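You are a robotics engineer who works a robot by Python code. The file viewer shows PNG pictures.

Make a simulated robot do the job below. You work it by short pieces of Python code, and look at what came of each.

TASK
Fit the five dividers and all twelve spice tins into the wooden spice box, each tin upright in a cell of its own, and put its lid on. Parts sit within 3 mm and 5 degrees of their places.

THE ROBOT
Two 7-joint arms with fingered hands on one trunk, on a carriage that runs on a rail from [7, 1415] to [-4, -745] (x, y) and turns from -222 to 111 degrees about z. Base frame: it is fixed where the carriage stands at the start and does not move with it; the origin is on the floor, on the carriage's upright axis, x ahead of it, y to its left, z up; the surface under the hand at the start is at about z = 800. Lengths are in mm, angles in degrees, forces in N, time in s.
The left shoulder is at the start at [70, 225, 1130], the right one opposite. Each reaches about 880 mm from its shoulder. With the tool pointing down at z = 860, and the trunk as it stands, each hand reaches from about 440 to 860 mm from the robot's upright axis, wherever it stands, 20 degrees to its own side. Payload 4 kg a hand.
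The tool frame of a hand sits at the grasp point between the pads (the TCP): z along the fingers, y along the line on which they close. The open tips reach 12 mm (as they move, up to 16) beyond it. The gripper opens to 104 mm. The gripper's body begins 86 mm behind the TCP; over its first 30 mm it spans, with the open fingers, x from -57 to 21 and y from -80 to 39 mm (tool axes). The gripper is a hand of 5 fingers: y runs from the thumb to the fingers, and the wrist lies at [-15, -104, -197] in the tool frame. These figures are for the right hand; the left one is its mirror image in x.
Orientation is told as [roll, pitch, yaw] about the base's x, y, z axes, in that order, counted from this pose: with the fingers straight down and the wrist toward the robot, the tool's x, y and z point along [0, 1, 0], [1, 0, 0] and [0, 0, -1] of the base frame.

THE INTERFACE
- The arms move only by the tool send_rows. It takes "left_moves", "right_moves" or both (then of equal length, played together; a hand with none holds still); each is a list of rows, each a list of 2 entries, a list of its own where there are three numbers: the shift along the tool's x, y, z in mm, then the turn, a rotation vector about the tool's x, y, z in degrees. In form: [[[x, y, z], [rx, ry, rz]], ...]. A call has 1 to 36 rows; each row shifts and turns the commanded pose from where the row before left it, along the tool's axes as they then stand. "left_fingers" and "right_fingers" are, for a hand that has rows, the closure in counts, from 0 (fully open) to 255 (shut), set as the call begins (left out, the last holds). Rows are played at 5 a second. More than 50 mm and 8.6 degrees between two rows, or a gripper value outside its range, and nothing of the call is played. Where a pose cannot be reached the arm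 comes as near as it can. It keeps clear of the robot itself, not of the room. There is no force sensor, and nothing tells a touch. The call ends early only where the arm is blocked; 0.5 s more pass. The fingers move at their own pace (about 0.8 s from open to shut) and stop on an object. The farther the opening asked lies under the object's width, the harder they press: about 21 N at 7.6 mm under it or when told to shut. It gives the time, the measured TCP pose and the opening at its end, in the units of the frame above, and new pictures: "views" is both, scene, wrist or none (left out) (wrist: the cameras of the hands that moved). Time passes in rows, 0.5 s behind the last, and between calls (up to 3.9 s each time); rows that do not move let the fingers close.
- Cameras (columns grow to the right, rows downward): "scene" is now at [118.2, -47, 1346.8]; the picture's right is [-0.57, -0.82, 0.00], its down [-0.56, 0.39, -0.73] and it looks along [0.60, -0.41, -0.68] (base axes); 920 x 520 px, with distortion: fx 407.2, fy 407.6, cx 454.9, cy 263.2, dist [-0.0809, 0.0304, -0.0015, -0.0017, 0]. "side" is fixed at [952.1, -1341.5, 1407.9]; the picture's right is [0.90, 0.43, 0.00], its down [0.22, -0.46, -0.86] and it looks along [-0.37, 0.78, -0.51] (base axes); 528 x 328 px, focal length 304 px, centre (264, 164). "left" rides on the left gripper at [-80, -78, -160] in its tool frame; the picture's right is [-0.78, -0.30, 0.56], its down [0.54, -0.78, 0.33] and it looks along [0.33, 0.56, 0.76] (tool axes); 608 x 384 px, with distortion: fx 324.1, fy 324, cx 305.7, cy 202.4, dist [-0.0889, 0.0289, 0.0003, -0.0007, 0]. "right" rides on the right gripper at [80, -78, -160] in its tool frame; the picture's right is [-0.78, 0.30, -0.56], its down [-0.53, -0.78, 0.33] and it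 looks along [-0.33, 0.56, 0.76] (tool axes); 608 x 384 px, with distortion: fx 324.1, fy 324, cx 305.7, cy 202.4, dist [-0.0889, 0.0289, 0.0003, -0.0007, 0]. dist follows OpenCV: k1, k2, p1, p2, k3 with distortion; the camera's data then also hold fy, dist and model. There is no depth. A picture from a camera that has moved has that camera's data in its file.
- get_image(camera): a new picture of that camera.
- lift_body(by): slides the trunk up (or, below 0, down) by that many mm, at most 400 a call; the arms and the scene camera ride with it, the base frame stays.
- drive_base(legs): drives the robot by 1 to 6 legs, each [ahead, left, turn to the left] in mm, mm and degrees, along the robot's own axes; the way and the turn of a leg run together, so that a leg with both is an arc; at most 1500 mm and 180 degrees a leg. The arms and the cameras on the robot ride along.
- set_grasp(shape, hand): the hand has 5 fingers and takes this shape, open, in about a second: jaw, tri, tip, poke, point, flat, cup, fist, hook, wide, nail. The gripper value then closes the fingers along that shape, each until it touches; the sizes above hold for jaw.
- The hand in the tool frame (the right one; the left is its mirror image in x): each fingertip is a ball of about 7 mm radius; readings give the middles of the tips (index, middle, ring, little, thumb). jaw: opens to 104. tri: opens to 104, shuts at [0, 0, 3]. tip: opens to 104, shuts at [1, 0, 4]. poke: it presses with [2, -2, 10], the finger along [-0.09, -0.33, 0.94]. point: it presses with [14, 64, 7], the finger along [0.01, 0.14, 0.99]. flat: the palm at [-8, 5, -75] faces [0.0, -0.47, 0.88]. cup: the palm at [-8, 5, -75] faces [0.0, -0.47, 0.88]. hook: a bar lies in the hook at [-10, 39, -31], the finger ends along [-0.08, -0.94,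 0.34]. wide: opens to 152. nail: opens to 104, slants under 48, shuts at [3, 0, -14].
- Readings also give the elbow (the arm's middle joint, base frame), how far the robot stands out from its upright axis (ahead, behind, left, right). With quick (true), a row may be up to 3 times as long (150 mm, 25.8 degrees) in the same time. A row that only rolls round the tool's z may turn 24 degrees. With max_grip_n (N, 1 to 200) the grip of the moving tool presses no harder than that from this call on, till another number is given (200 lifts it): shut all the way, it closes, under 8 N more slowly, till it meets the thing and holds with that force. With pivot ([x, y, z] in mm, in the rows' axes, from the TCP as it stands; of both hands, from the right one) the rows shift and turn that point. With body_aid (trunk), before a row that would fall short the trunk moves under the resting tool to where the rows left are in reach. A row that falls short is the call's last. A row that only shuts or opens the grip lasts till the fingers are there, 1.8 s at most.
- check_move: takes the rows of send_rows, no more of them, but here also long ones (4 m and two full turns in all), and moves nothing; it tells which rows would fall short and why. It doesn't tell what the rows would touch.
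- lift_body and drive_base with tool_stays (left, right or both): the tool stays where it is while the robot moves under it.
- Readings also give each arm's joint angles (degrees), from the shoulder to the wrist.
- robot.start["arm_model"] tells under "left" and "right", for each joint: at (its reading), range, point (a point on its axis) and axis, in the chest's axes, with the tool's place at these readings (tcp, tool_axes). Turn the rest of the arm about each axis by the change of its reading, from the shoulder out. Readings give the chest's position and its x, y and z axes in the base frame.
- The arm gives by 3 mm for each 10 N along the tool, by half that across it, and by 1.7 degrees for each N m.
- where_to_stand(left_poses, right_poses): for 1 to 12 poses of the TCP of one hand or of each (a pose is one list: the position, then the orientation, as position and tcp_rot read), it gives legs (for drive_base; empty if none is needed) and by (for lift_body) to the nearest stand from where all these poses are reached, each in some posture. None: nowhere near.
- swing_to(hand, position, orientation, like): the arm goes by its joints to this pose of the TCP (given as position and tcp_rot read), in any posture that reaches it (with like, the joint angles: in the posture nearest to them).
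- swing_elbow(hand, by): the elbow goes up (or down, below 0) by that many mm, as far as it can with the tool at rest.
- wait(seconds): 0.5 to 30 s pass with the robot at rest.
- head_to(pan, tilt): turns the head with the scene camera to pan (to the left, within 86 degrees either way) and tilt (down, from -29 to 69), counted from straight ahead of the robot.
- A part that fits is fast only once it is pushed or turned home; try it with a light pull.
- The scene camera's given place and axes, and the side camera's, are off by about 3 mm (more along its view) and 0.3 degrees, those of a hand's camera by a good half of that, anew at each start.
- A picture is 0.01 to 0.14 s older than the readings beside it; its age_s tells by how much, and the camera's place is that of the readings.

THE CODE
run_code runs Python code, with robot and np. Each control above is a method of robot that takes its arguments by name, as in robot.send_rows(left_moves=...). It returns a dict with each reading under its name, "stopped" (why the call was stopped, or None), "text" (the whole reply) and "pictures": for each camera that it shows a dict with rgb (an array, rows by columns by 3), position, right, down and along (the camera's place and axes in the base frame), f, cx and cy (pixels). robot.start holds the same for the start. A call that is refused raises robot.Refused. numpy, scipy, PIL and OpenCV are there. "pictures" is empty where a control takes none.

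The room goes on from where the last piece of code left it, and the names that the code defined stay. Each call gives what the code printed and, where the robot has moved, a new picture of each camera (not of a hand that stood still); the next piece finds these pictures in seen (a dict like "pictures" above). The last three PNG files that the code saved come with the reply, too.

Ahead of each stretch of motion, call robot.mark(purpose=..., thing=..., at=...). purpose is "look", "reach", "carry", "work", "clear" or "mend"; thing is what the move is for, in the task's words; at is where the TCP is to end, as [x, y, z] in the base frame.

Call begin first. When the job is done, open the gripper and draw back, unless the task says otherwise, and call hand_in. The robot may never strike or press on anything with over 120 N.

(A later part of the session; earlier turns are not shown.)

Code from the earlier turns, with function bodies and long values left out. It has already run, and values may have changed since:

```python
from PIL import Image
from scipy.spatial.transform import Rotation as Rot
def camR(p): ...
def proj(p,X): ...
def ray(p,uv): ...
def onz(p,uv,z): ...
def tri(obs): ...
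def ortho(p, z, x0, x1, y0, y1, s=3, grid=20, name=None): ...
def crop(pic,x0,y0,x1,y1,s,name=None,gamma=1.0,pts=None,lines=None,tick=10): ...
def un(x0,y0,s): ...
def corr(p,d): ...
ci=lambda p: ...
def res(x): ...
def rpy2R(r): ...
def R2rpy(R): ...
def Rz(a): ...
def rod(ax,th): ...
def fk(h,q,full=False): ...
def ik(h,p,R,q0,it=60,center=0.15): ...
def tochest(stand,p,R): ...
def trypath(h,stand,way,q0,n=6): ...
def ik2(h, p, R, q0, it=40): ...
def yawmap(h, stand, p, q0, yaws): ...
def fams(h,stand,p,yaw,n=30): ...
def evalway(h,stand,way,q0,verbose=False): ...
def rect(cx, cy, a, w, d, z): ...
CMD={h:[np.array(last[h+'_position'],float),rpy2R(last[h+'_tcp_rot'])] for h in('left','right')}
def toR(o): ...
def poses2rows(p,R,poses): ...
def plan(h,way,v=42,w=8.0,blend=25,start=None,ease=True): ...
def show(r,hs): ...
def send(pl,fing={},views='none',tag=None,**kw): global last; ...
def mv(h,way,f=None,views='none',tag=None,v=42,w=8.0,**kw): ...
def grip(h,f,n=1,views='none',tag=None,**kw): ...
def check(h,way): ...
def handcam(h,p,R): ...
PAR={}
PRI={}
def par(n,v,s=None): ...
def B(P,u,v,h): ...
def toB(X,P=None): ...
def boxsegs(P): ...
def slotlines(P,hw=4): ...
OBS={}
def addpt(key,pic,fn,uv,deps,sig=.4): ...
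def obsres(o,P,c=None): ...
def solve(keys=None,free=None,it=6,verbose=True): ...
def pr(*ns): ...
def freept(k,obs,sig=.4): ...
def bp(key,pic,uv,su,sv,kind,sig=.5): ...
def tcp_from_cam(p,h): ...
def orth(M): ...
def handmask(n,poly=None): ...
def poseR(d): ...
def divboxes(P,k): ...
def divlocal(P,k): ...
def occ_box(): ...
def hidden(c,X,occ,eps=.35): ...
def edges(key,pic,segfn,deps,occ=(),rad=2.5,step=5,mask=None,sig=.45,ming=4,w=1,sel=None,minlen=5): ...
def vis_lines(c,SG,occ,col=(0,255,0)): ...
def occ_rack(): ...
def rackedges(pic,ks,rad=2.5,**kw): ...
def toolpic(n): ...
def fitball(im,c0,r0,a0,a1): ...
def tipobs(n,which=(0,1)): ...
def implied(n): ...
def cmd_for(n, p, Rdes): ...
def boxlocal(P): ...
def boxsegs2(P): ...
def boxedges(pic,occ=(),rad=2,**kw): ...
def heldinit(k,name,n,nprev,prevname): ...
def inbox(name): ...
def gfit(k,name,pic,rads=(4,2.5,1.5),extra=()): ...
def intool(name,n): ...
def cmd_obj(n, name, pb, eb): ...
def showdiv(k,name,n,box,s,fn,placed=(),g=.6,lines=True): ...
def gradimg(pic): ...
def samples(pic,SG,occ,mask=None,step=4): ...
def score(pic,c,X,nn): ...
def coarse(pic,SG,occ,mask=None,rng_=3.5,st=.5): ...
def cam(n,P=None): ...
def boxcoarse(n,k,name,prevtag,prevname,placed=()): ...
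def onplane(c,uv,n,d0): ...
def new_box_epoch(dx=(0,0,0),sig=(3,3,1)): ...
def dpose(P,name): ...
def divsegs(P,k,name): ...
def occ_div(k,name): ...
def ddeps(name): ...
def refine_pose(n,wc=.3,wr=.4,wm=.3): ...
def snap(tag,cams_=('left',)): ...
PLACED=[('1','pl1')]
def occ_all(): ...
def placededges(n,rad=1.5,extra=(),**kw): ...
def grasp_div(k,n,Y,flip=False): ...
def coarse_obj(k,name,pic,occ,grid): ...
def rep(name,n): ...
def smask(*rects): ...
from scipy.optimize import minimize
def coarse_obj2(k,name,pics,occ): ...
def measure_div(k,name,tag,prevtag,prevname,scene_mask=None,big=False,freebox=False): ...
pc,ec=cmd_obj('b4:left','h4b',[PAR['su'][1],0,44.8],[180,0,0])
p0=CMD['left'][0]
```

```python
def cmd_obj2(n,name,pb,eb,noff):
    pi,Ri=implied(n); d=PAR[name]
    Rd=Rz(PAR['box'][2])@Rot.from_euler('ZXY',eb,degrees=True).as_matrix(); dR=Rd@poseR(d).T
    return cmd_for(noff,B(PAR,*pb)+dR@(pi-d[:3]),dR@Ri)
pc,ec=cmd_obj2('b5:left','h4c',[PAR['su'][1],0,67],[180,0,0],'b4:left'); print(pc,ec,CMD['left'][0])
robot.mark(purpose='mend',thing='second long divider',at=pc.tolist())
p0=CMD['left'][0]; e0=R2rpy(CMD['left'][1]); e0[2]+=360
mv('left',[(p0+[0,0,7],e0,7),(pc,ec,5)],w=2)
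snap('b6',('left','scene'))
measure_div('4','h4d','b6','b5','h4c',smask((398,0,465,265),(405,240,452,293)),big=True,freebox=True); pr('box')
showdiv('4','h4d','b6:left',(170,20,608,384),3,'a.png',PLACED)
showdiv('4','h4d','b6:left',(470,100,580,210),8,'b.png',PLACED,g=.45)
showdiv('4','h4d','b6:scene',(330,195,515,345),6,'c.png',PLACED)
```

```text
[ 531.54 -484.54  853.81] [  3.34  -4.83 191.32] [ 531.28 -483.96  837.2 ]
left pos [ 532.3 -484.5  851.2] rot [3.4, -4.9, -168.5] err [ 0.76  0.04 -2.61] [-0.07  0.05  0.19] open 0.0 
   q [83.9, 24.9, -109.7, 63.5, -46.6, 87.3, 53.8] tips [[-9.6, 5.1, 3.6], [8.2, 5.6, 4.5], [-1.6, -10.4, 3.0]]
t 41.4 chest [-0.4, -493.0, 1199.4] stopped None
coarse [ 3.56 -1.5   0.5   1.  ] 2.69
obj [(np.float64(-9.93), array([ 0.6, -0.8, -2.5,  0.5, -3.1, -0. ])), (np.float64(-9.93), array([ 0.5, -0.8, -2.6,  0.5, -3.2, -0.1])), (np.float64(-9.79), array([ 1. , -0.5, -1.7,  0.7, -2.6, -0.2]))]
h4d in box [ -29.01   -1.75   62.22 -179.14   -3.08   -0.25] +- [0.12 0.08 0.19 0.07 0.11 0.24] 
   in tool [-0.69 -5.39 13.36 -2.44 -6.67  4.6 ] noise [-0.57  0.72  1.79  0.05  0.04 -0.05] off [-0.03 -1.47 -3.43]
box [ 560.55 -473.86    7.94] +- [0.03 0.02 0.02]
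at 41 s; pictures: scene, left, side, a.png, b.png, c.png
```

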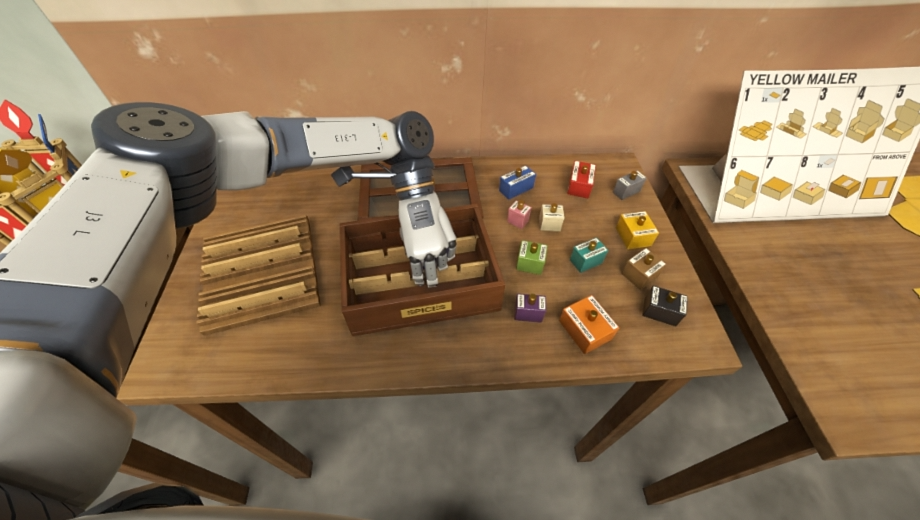

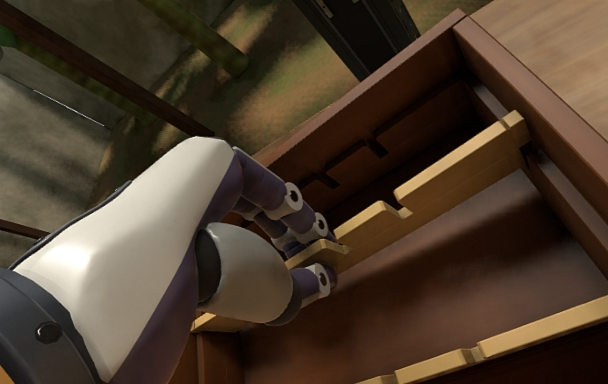

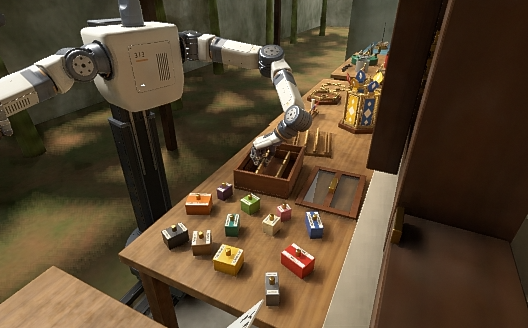

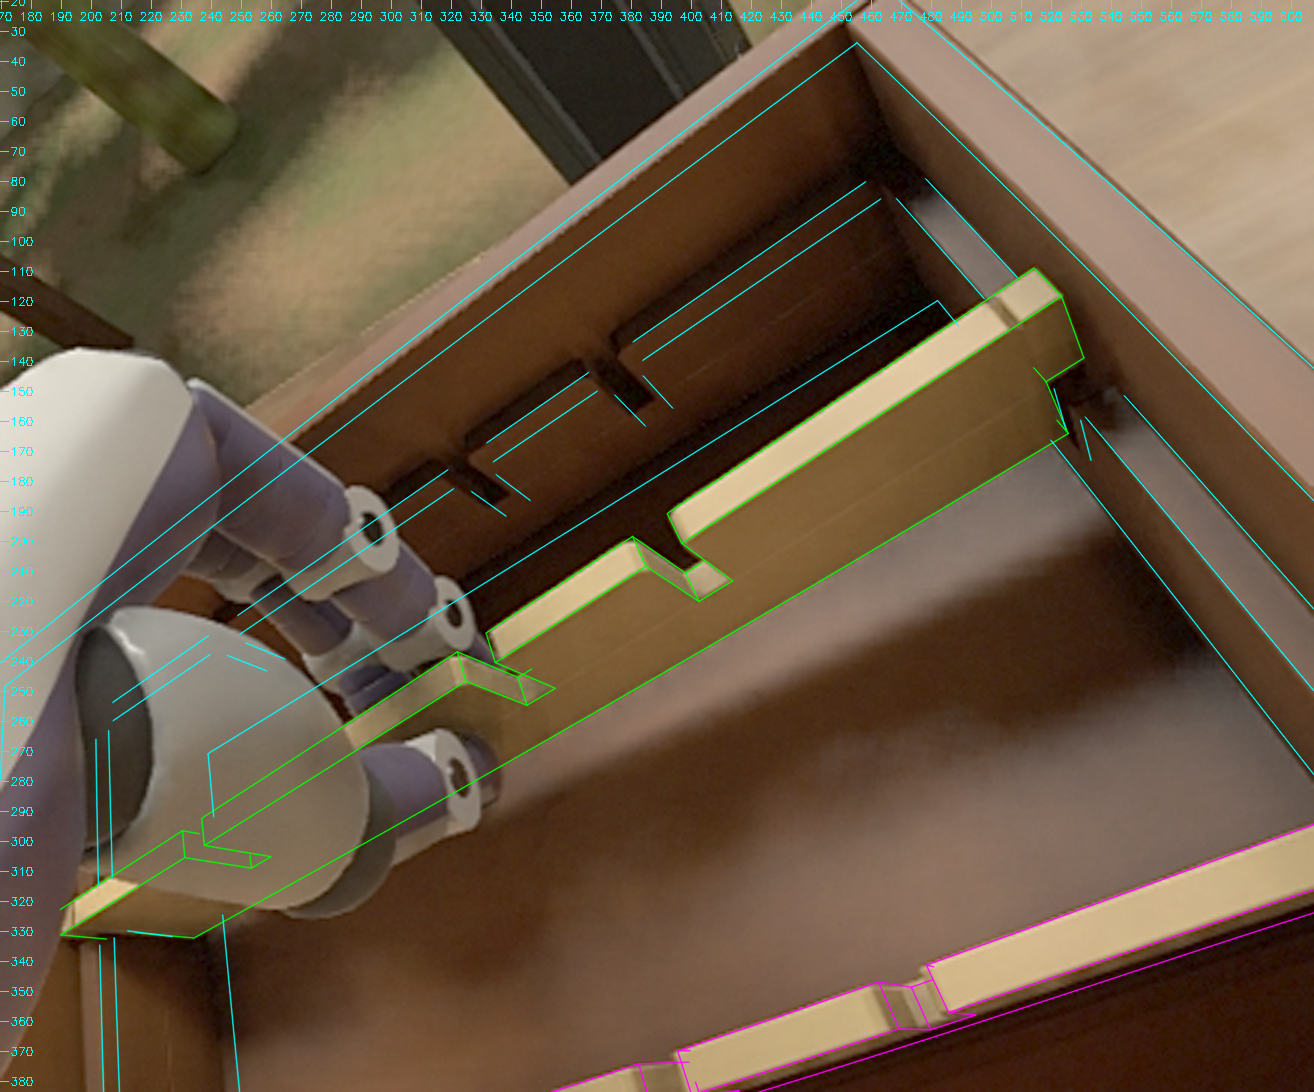

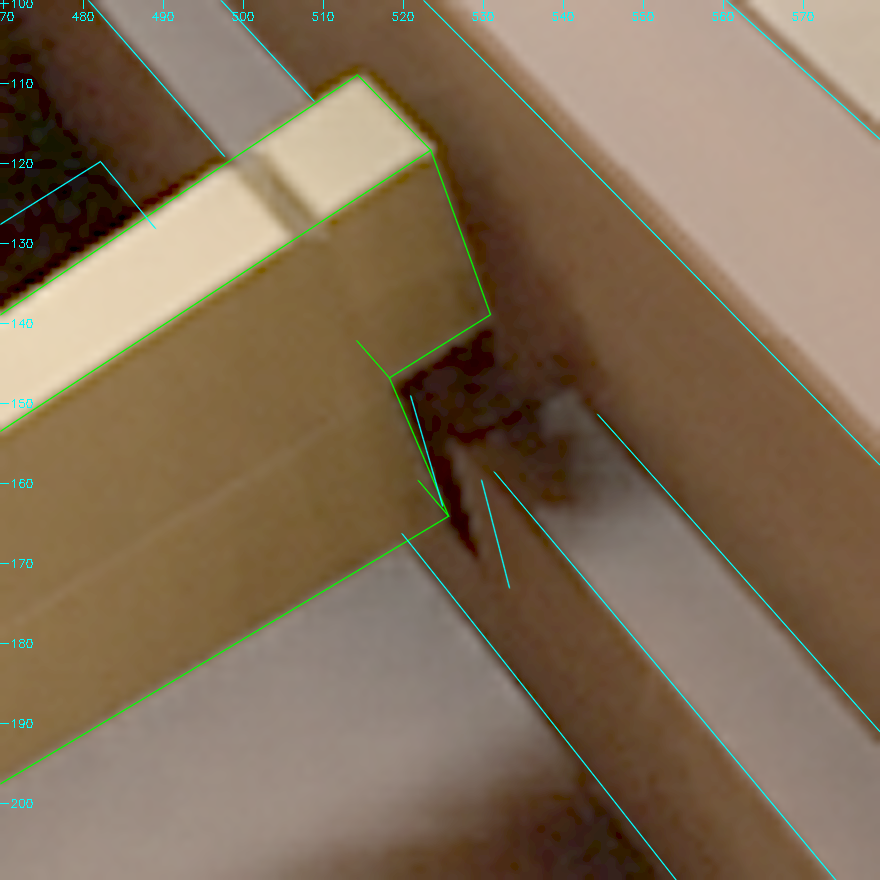

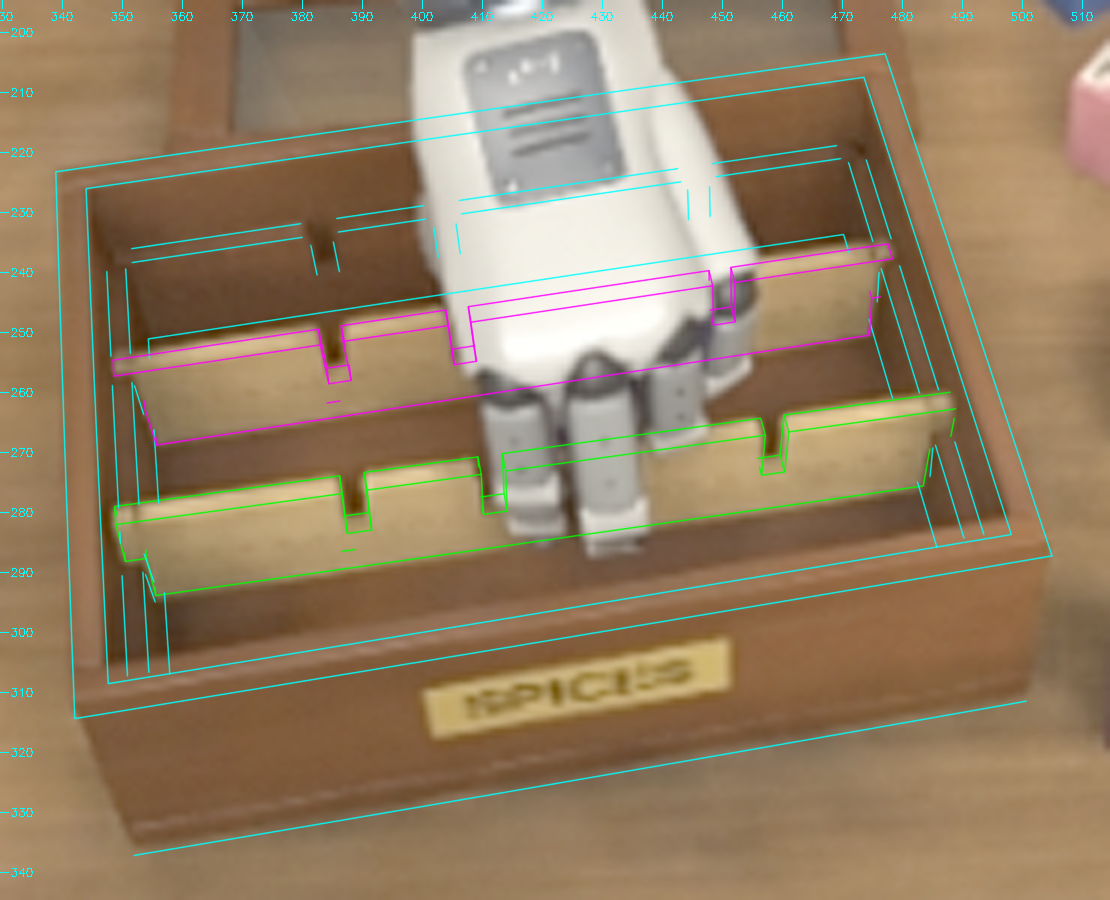

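```python
for k in list(OBS):
    if OBS[k]['pic'] in('b6:left','b6:scene','b5:left','b5:scene'): OBS.pop(k)
def fit6(tag,k,name,smk):
    bn='bx6'+tag; par(bn,np.r_[B(PAR,0,0,0),PAR['box'][2],0,0],[3,3,4,1,3,3])
    n=tag+':left'; s_=tag+':scene'; PAR['n_'+n][:]=0; PAR['n_'+s_][:]=0
    loc=np.concatenate([boxlocal(PAR)]+[(divsegs(PAR,*x)-B(PAR,0,0,0))@Rz(PAR['box'][2]) for x in PLACED])
    segf=lambda P:loc@poseR(P[bn]).T+P[bn][:3]
    def occ6():
        o0=B(PAR,0,0,0);Rb=Rz(PAR['box'][2]); dR=poseR(PAR[bn])@Rb.T
        return [(PAR[bn][:3]+dR@(o-o0),dR@R,lo,hi) for o,R,lo,hi in occ_all()]
    base=PAR[bn].copy(); data=[]
    for pic,mk,wt in((n,None,1),(s_,smk,.7)):
        X,nn=samples(pic,segf(PAR),occ6()+occ_div(k,name),mk,step=3); data.append((pic,cam(pic),(X-base[:3])@poseR(base),nn,wt))
    f=lambda x:-sum(wt*score(pic,c,Xl@poseR(base+x).T+(base+x)[:3],nn) for pic,c,Xl,nn,wt in data)
    out=[]
    for t_ in(0,1,2,3):
        x0=np.array([0,0,1.67*t_,0,0,t_*1.]); o=minimize(f,x0,method='Nelder-Mead',options=dict(initial_simplex=np.vstack([x0,x0+np.diag([1,1,1,.3,.5,.5])]),maxfev=500)); out.append((o.fun,o.x))
    out.sort(key=lambda x:x[0]); PAR[bn]=base+out[0][1]
    for rad in(2,1.5,1.5):
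        oc=occ6()+occ_div(k,name); keys=[]
        for pic,mk,wt in((n,None,1),(s_,smk,.5)):
            edges(('x',bn,pic),pic,segf,[bn],oc,rad,mask=mk,w=wt); edges(('x',name,pic),pic,lambda P:divsegs(P,k,name),[name],oc,rad,mask=mk,w=wt); keys+=[('x',bn,pic),('x',name,pic)]
        solve(keys,free=[bn,name,'n_'+n,'n_'+s_],it=3,verbose=False)
    for x in keys: OBS.pop(x)
    Rb=poseR(PAR[bn]); pl_=(PAR[name][:3]-PAR[bn][:3])@Rb; Rl=Rb.T@poseR(PAR[name])
    print(tag,'box',PAR[bn],'div in box',pl_,Rot.from_matrix(Rl).as_euler('ZXY',degrees=True))
    for nm,q in dict(tabA_top=(0,-116.9,0),tabA_bot=(0,-116.9,-17.1),bodyA_bot=(0,-111.1,-35),tabB_top=(0,116.9,0),tabB_bot=(0,116.9,-17.1),bodyB_bot=(0,111.1,-35)).items(): print('   ',nm,pl_+Rl@q)
    c1=cam(n); oc=occ6()+occ_div(k,name)
    return crop(c1,470,100,580,210,6,None,.45,lines=vis_lines(c1,segf(PAR),oc,(0,255,255))+vis_lines(c1,divsegs(PAR,k,name),oc))
i1=fit6('b5','4','h4c',smask((398,0,465,270),(405,240,452,297)))
i2=fit6('b6','4','h4d',smask((398,0,465,265),(405,240,452,293)))
Image.fromarray(np.concatenate([i1,i2],1)).save('a.png')
Image.fromarray(np.concatenate([crop(cam(n),490,125,560,190,10,None,.4) for n in('b5:left','b6:left')],1)).save('b.png')
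```

```text
b5 box [ 559.69 -473.85  799.9     7.94   -0.09    0.09] div in box [-28.95  -0.96  57.8 ] [-179.38   -3.23   -0.17]
    tabA_top [-30.21 115.75  64.39]
    tabA_bot [-30.28 116.72  47.32]
    bodyA_bot [-30.28 111.93  29.12]
    tabB_top [ -27.68 -117.66   51.2 ]
    tabB_bot [ -27.74 -116.7    34.13]
    bodyB_bot [ -27.87 -109.9    16.59]
b6 box [ 560.01 -473.76  805.43    8.05   -0.26    1.88] div in box [-29.58  -0.91  57.92] [-179.16   -3.25    1.55]
    tabA_top [-31.29 115.79  64.55]
    tabA_bot [-30.84 116.76  47.48]
    bodyA_bot [-30.29 111.99  29.29]
    tabB_top [ -27.86 -117.61   51.29]
    tabB_bot [ -27.41 -116.64   34.23]
    bodyB_bot [ -27.02 -109.83   16.69]
at 41 s; pictures: a.png, b.png
```

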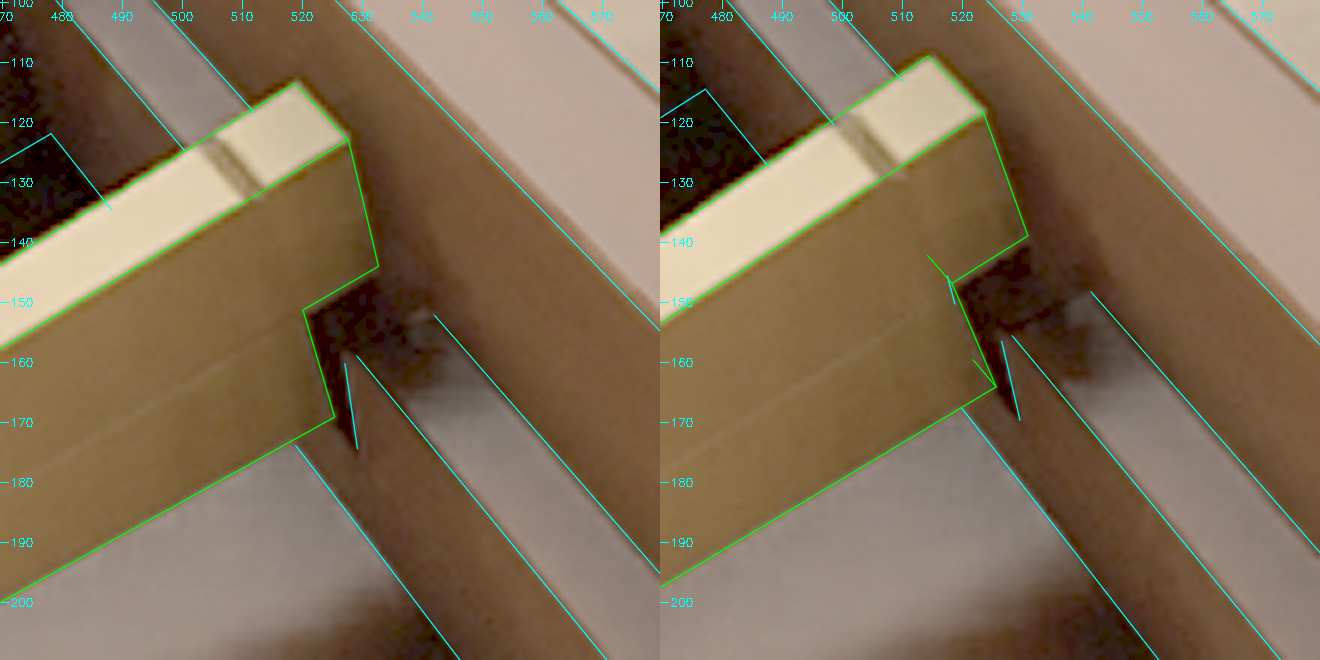

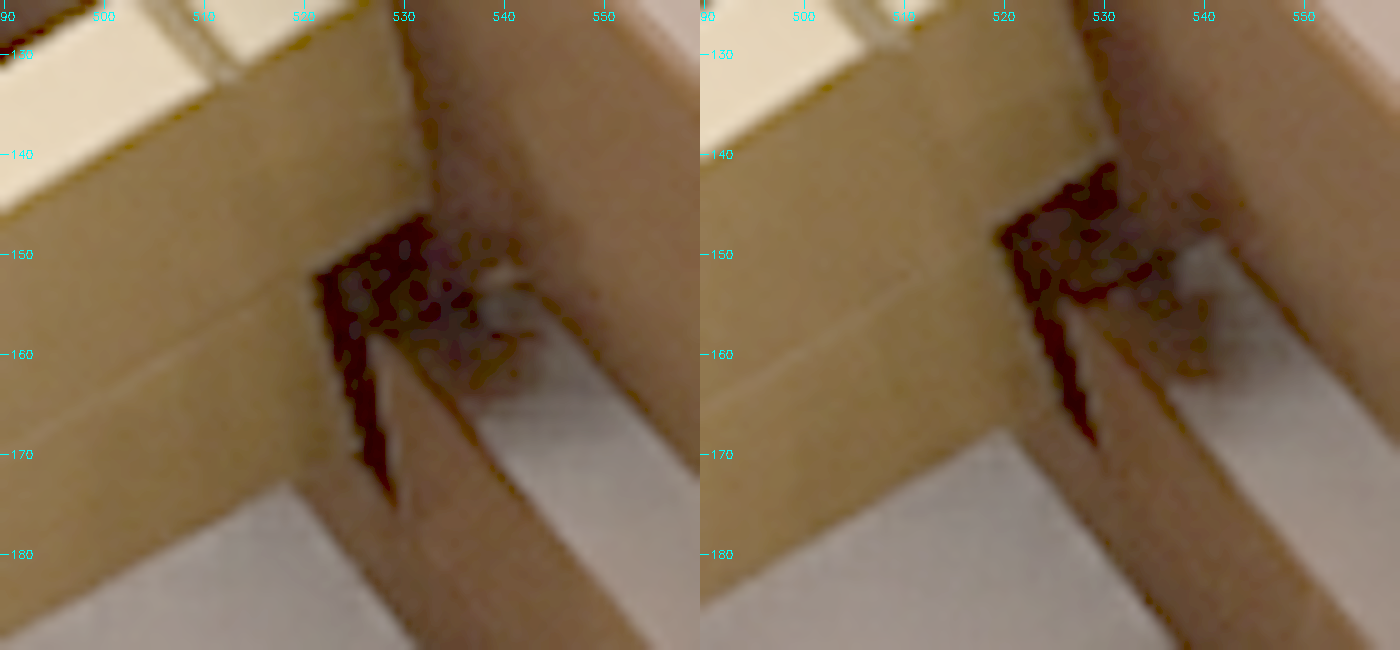

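```python
pb=np.array([-29.2,-0.9,57.3]); 
pc,ec=cmd_obj2('b6:left','h4d',pb,[180.7,-3.2,0],'b4:left'); print(pc,ec,CMD['left'][0])
mv('left',[(pc,ec)],v=4,w=2)
grip('left',218,n=1)
g=B(PAR,-29.8-0.5,80,53)
robot.mark(purpose='mend',thing='second long divider',at=g.tolist())
pc2,ec2=cmd_for('b4:left',g,rpy2R([0,-4,PAR['box'][2]+180+2])); print(pc2,ec2)
mv('left',[(pc2,ec2)],v=22,w=3)
snap('b7',('left','scene'))
```

```text
[ 529.7  -484.72  845.77] [  3.17  -4.49 191.52] [ 531.54 -484.54  853.81]
left pos [ 531.7 -482.9  845.2] rot [3.2, -4.4, -168.5] err [ 2.    1.82 -0.57] [-0.02 -0.1  -0.02] open 0.0 
   q [83.6, 24.8, -110.0, 63.8, -47.2, 86.5, 54.1] tips [[-9.6, 5.1, 3.6], [9.6, 6.3, 4.5], [-0.3, -9.4, 2.9]]
t 42.4 chest [-1.6, -493.8, 1199.4] stopped None
left pos [ 531.2 -482.8  845.1] rot [3.0, -4.4, -168.5] err [ 1.5   1.92 -0.67] [ 0.18 -0.06 -0.04] open 17.2 
   q [83.6, 24.8, -110.0, 63.9, -47.2, 86.5, 54.1] tips [[-9.0, 15.0, 4.5], [7.7, 15.2, 4.7], [-0.8, -16.6, 2.5]]
t 43.7 chest [-1.7, -493.9, 1199.3] stopped None
[ 518.09 -398.4   854.68] [ -0.08  -3.88 190.13]
left pos [ 519.2 -398.5  854.5] rot [0.2, -3.6, -169.9] err [ 1.11 -0.1  -0.18] [-0.23 -0.32 -0.01] open 17.0 
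   q [87.2, 36.7, -112.0, 75.1, -50.8, 88.9, 53.7] tips [[-9.0, 15.0, 4.5], [7.7, 15.2, 4.7], [-0.8, -16.6, 2.5]]
t 45.3 chest [-0.9, -494.0, 1191.2] stopped None
at 45 s; pictures: scene, left, side
```

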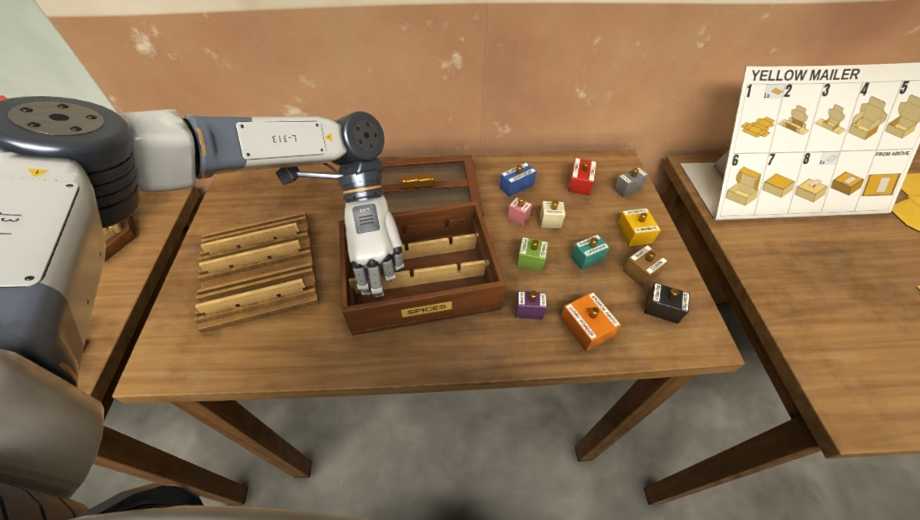

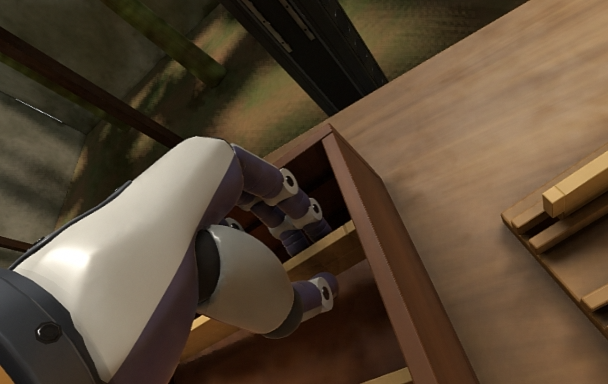

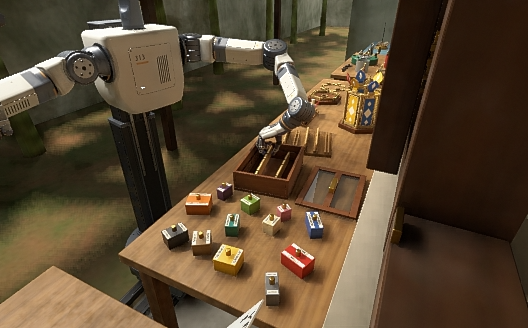

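```python
new_box_epoch((0,0,0),(2,2,.6))
def boxfit(tag,h='left',smk=None,extra=(),rads=(3,2,1.5),poly=None):
    n=tag+':'+h; s_=tag+':scene'; po=sum([occ_div(*x) for x in PLACED],[])+list(extra); mk=handmask(n,poly)
    for rad in rads:
        boxedges(n,po,rad,mask=mk); placededges(n,rad,extra,mask=mk); keys=[('box',n)]+[(nm,n) for _,nm in PLACED]; fr=['box','n_'+n]
        if smk is not None:
            boxedges(s_,po,min(rad,2),mask=smk,w=.5); placededges(s_,min(rad,2),extra,mask=smk,w=.5); keys+=[('box',s_)]+[(nm,s_) for _,nm in PLACED]; fr.append('n_'+s_)
        keys+=[x for x in OBS if 'box' in OBS[x]['deps'] and x not in keys]
        solve([x for x in keys if x in OBS],free=fr,it=3,verbose=False)
    pr('box','n_'+n)
par('h4e',np.r_[B(PAR,-29,-.9,57.8),PAR['box'][2]+180.7,-3.2,0],[1,1,2,1,2,4])
sm=smask((340,0,405,270),(350,260,398,298))
boxfit('b7',smk=sm,extra=occ_div('4','h4e'))
for rad in(3,2,1.5):
    oc=occ_div('4','h4e')+occ_all()
    edges(('h4e','L'),'b7:left',lambda P:divsegs(P,'4','h4e'),['h4e'],oc,rad); edges(('h4e','S'),'b7:scene',lambda P:divsegs(P,'4','h4e'),['h4e'],oc,min(rad,2),mask=sm,w=.5)
    solve([('h4e','L'),('h4e','S')],free=['h4e'],it=3,verbose=False)
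rep('h4e','b7:left')
showdiv('4','h4e','b7:left',(170,100,450,384),4,'a.png',PLACED)
showdiv('4','h4e','b7:scene',(330,195,515,345),6,'b.png',PLACED)
```

```text
box [ 560.29 -473.42    7.93] +- [0.65 0.64 0.12]
n_b7:left [ 0.79  0.67  1.12 -0.04 -0.04  0.05] +- [0.52 0.58 0.46 0.08 0.07 0.07]
h4e in box [ -29.07   -1.64   57.81 -179.13   -3.26    0.74] +- [0.16 0.28 0.27 0.14 0.23 0.38] 
   in tool [ 1.76 81.14  5.77 -1.14 -3.64  4.43] noise [ 0.79  0.67  1.12 -0.04 -0.04  0.05] off [ 0.67 -0.56 -2.1 ]
at 45 s; pictures: a.png, b.png
```

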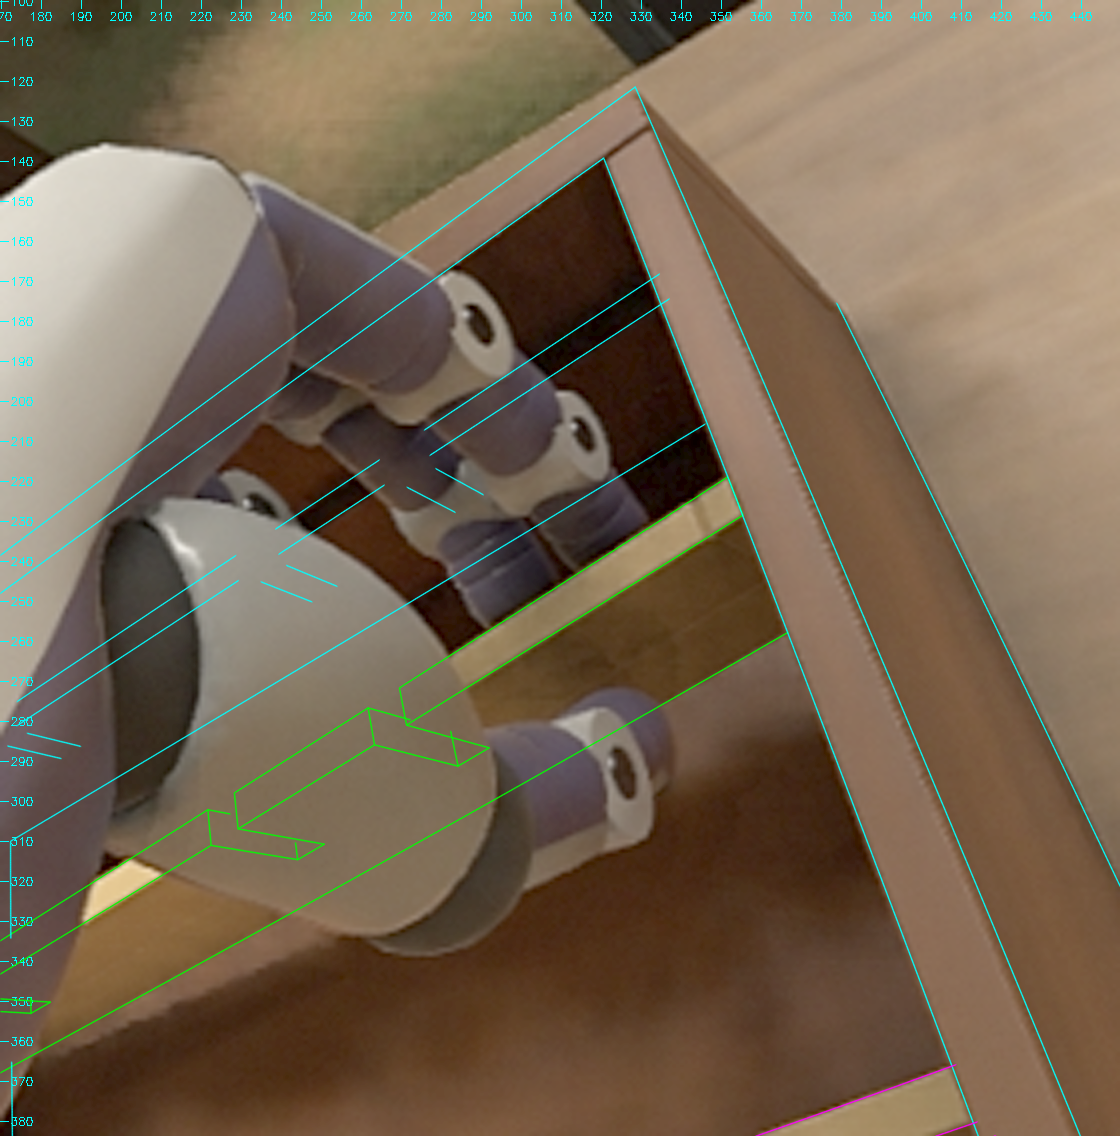

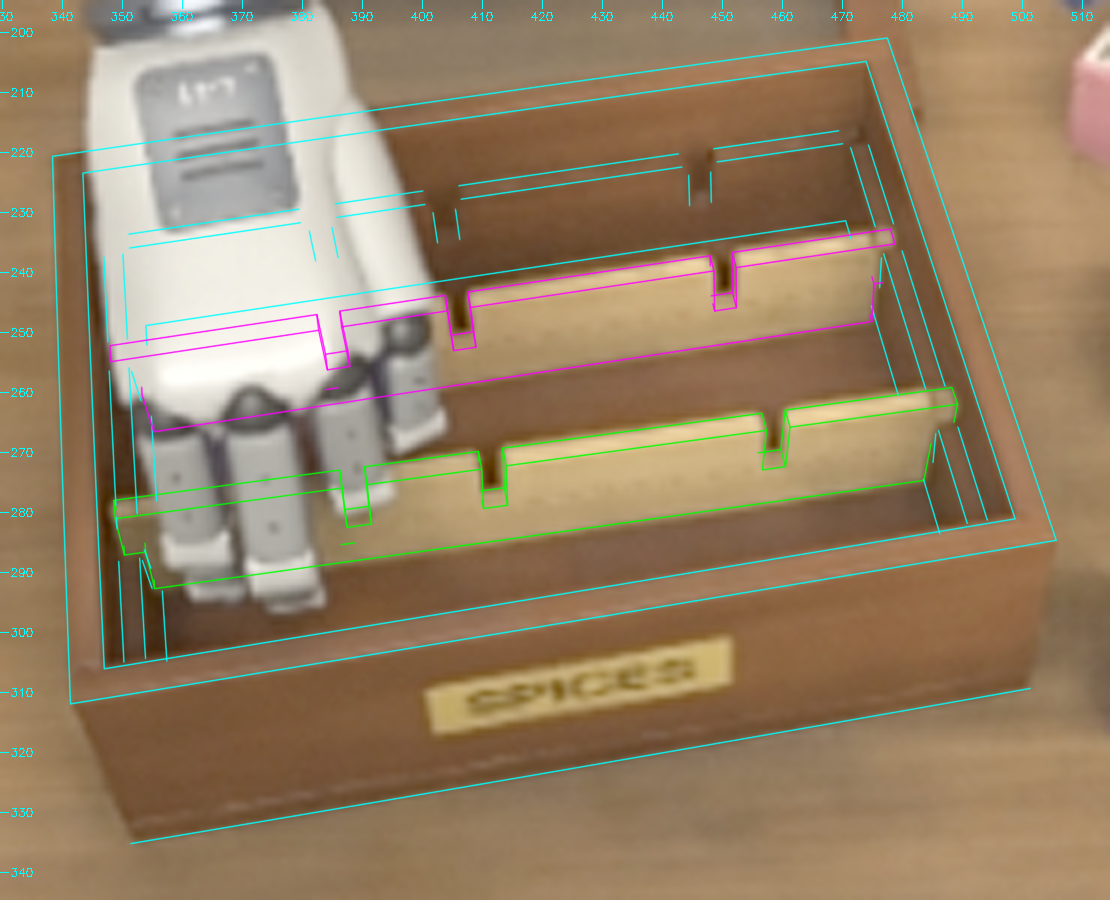

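```python
grip('left',255,n=1,max_grip_n=21)
p0=CMD['left'][0].copy(); e0=ec2.copy(); U_=Rz(PAR['box'][2])@[1,0,0]
pA=p0+U_*(22.5*np.radians(4.2)+1.1); eA=e0+[0,-4.2,0]
mv('left',[(pA,eA,2),(pA+[0,0,-8],eA+[-1.5,0,0],3)],w=2)
snap('b8',('left','scene'))
showdiv('4','h4e','b8:left',(170,100,450,384),4,'a.png',PLACED)
showdiv('4','h4e','b8:scene',(330,195,515,345),6,'b.png',PLACED)
```

```text
left pos [ 519.2 -398.1  854.3] rot [0.1, -3.7, -169.8] err [ 1.11  0.3  -0.38] [-0.15 -0.21  0.08] open 1.4 
   q [87.1, 36.7, -112.0, 75.1, -50.8, 88.9, 53.8] tips [[-10.0, 6.1, 4.4], [9.9, 5.9, 2.6], [0.1, -9.5, 1.6]]
t 46.9 chest [-1.0, -494.0, 1191.2] stopped None
left pos [ 521.9 -398.5  846.5] rot [-1.5, -8.1, -170.1] err [ 1.08 -0.48 -0.18] [-0.08  0.01 -0.22] open 1.4 
   q [84.8, 33.5, -111.8, 68.1, -48.5, 93.8, 51.1] tips [[-10.1, 5.4, 4.2], [9.9, 5.9, 2.6], [0.1, -9.5, 1.6]]
t 48.6 chest [-1.0, -494.1, 1191.2] stopped None
at 49 s; pictures: scene, left, side, a.png, b.png
```

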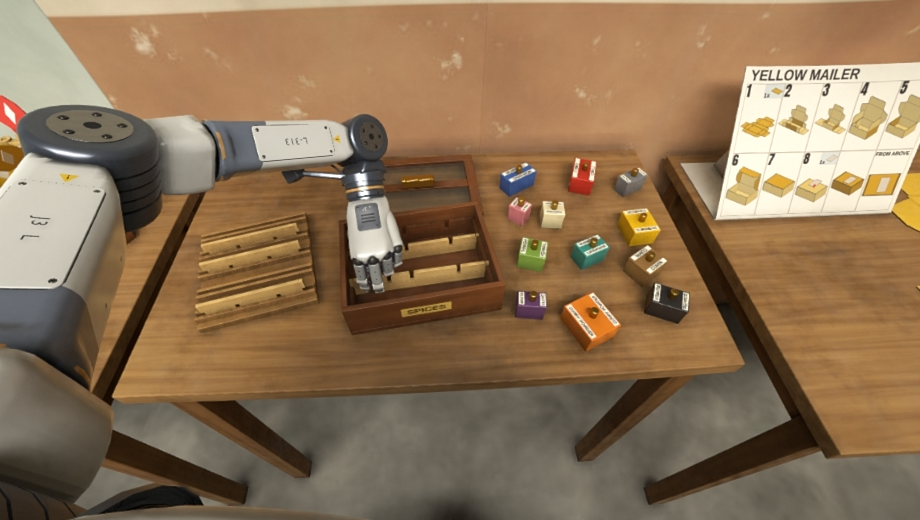

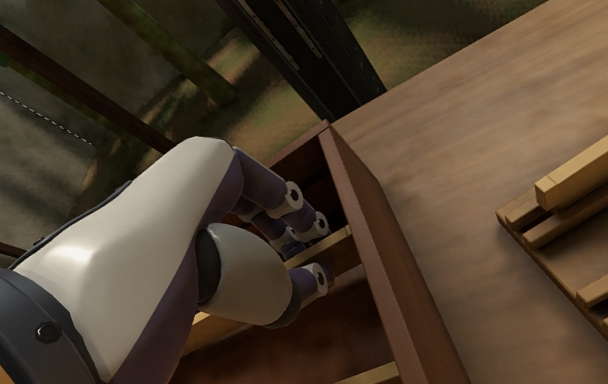

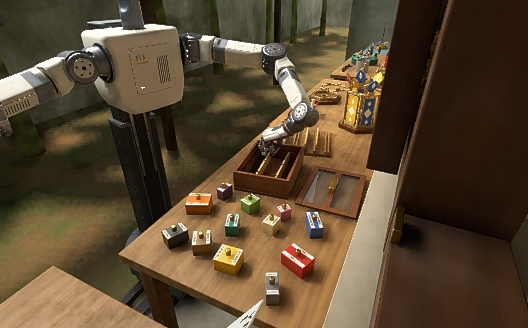

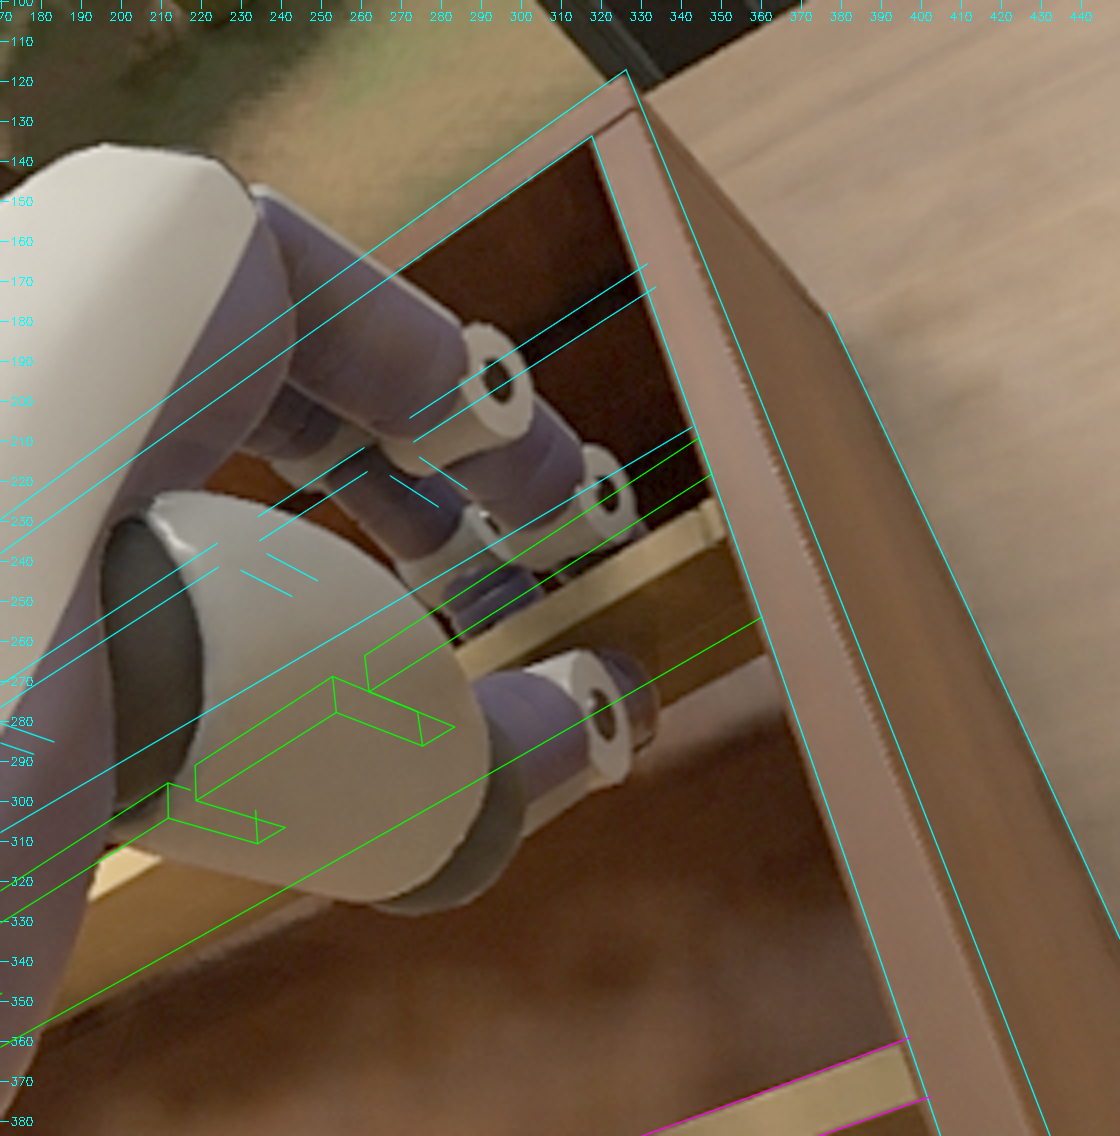

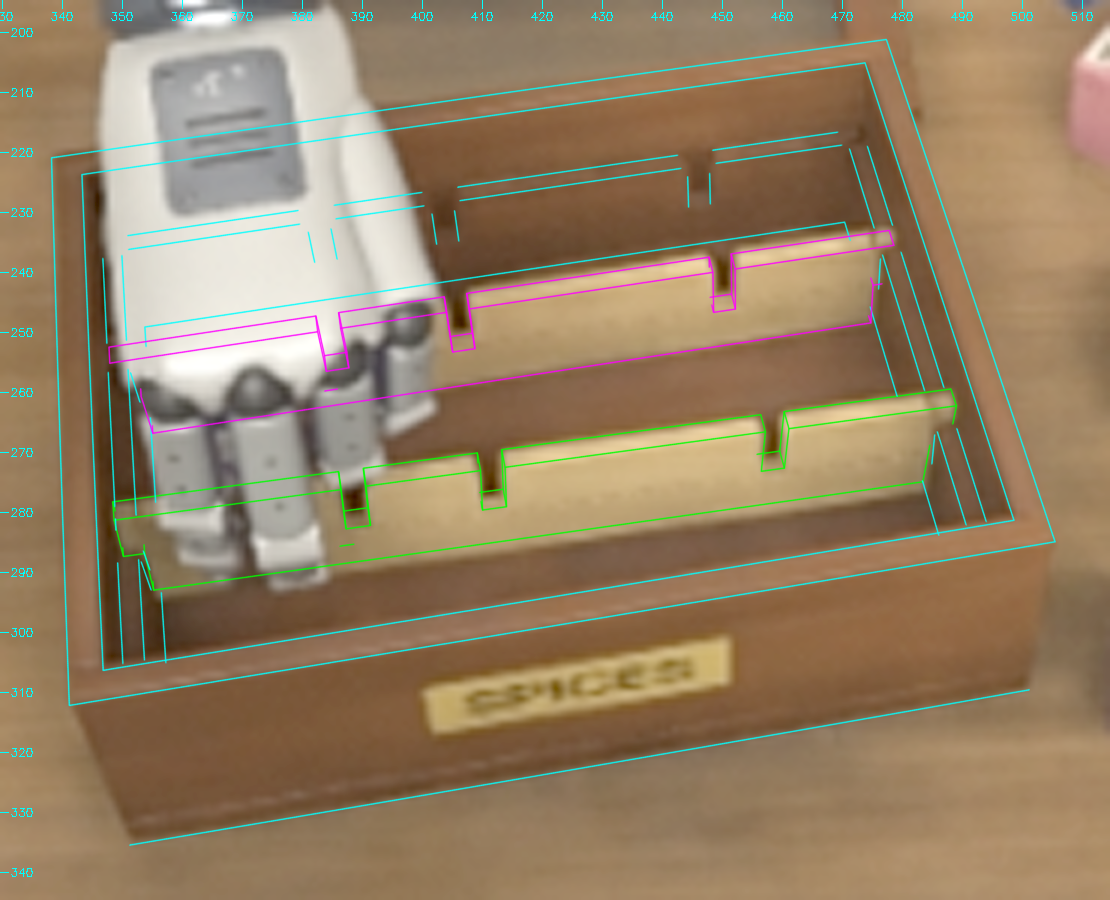

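```python
measure_div('4','h4f','b8','b7','h4e',smask((340,0,405,268),(350,260,398,295)),big=True)
showdiv('4','h4f','b8:left',(170,100,450,384),4,'a.png',PLACED)
showdiv('4','h4f','b8:scene',(330,195,515,345),6,'b.png',PLACED)
```

```text
coarse [ 4.79  0.5  -0.5   0.  ] 4.09
obj [(np.float64(-8.91), array([-0. , -0.7,  3.4, -0.3,  2.4,  0.8])), (np.float64(-8.36), array([ 0.1, -0.8,  2.7,  0.4,  2.6,  2.3])), (np.float64(-8.19), array([ 1.3, -0.8,  2.4,  0.3,  1.6,  0.7]))]
h4f in box [ -26.96   -0.98   52.8  -179.99   -2.11   -2.66] +- [0.28 0.44 0.35 0.19 0.27 0.4 ] 
   in tool [ 2.53 81.23  9.14 -1.67 -1.02  5.53] noise [ 0.37 -0.24 -0.2   0.02 -0.03  0.07] off [ 0.3   0.38 -0.33]
at 49 s; pictures: a.png, b.png
```

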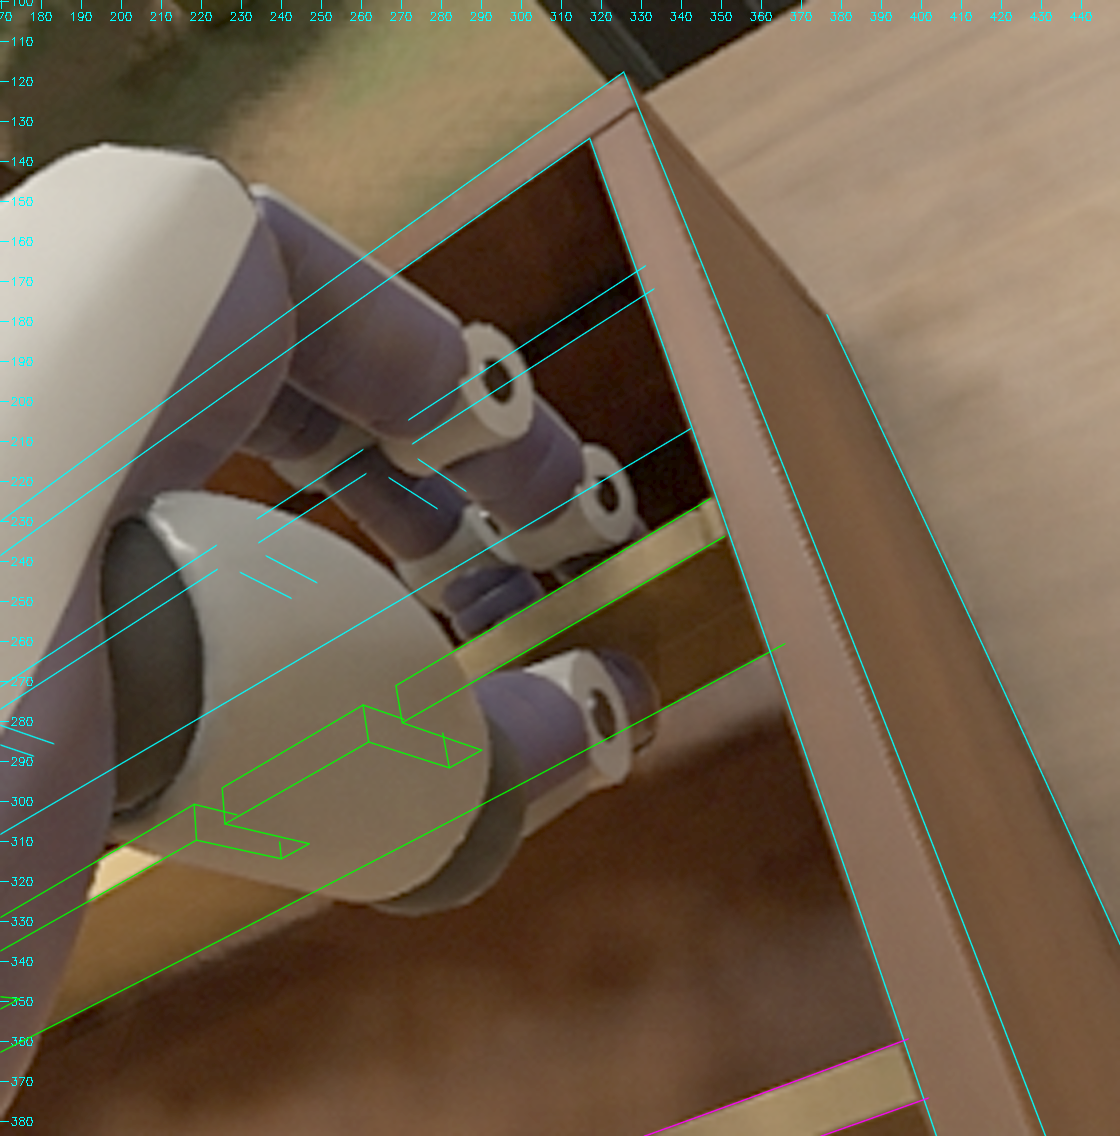

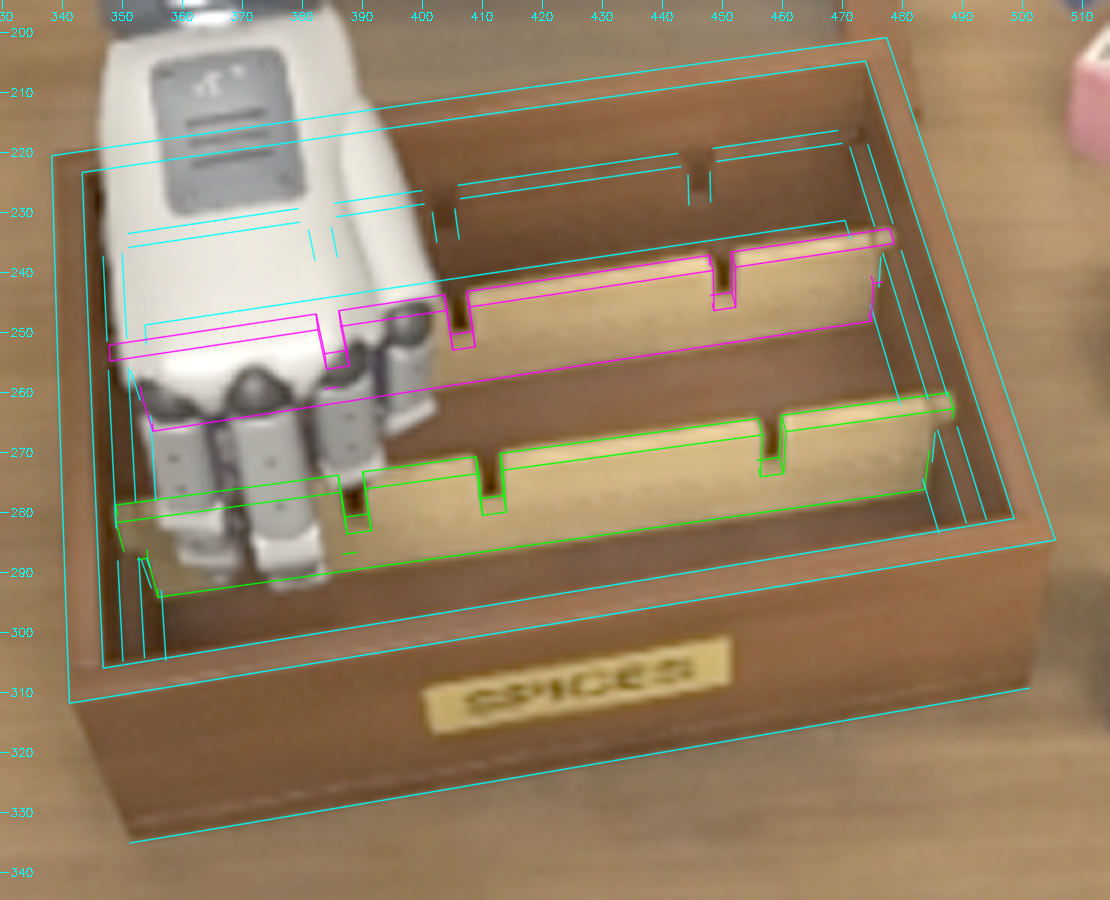

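```python
robot.mark(purpose='carry',thing='second long divider',at=B(PAR,-28.3,80,34).tolist())
pc,ec=cmd_obj('b8:left','h4f',[PAR['su'][1]+.2,-.4,44.3],[180,0,0]); print(pc,ec,CMD['left'][0])
mv('left',[(pc,ec,4)],w=1.5)
snap('b9',('left','scene'))
measure_div('4','h4g','b9','b8','h4f',smask((340,0,405,272),(350,260,398,299)),big=True)
showdiv('4','h4g','b9:scene',(330,195,515,345),6,'b.png',PLACED,lines=False)
```

```text
[ 520.21 -397.86  835.13] [  0.64  -5.5  189.8 ] [ 520.82 -398.02  846.68]
left pos [ 521.6 -398.4  837.8] rot [0.5, -5.7, -170.3] err [ 1.39 -0.54  2.67] [ 0.1   0.22 -0.12] open 1.3 
   q [84.4, 35.0, -111.7, 70.5, -50.2, 90.3, 50.5] tips [[-8.6, 4.7, 4.4], [9.9, 5.9, 2.6], [0.1, -9.5, 1.6]]
t 49.8 chest [-2.7, -492.9, 1191.8] stopped None
coarse [ 4.97  0.5  -0.5   0.  ] 4.21
obj [(np.float64(-9.84), array([ 0.2, -1. ,  0.9, -0.3,  0. , -0.2])), (np.float64(-9.83), array([-0. , -0.8,  0.6, -0.2,  0.3, -0.1])), (np.float64(-9.83), array([ 0.2, -1. ,  0.8, -0.3,  0.1, -0.3]))]
h4g in box [-27.74  -0.68  45.92 179.86   0.01  -0.32] +- [0.26 0.43 0.35 0.18 0.28 0.47] 
   in tool [ 2.64 81.41  9.91 -1.93 -0.77  5.37] noise [ 0.59 -0.29  0.42 -0.   -0.05  0.02] off [0.49 0.34 0.9 ]
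at 50 s; pictures: scene, left, side, b.png
```

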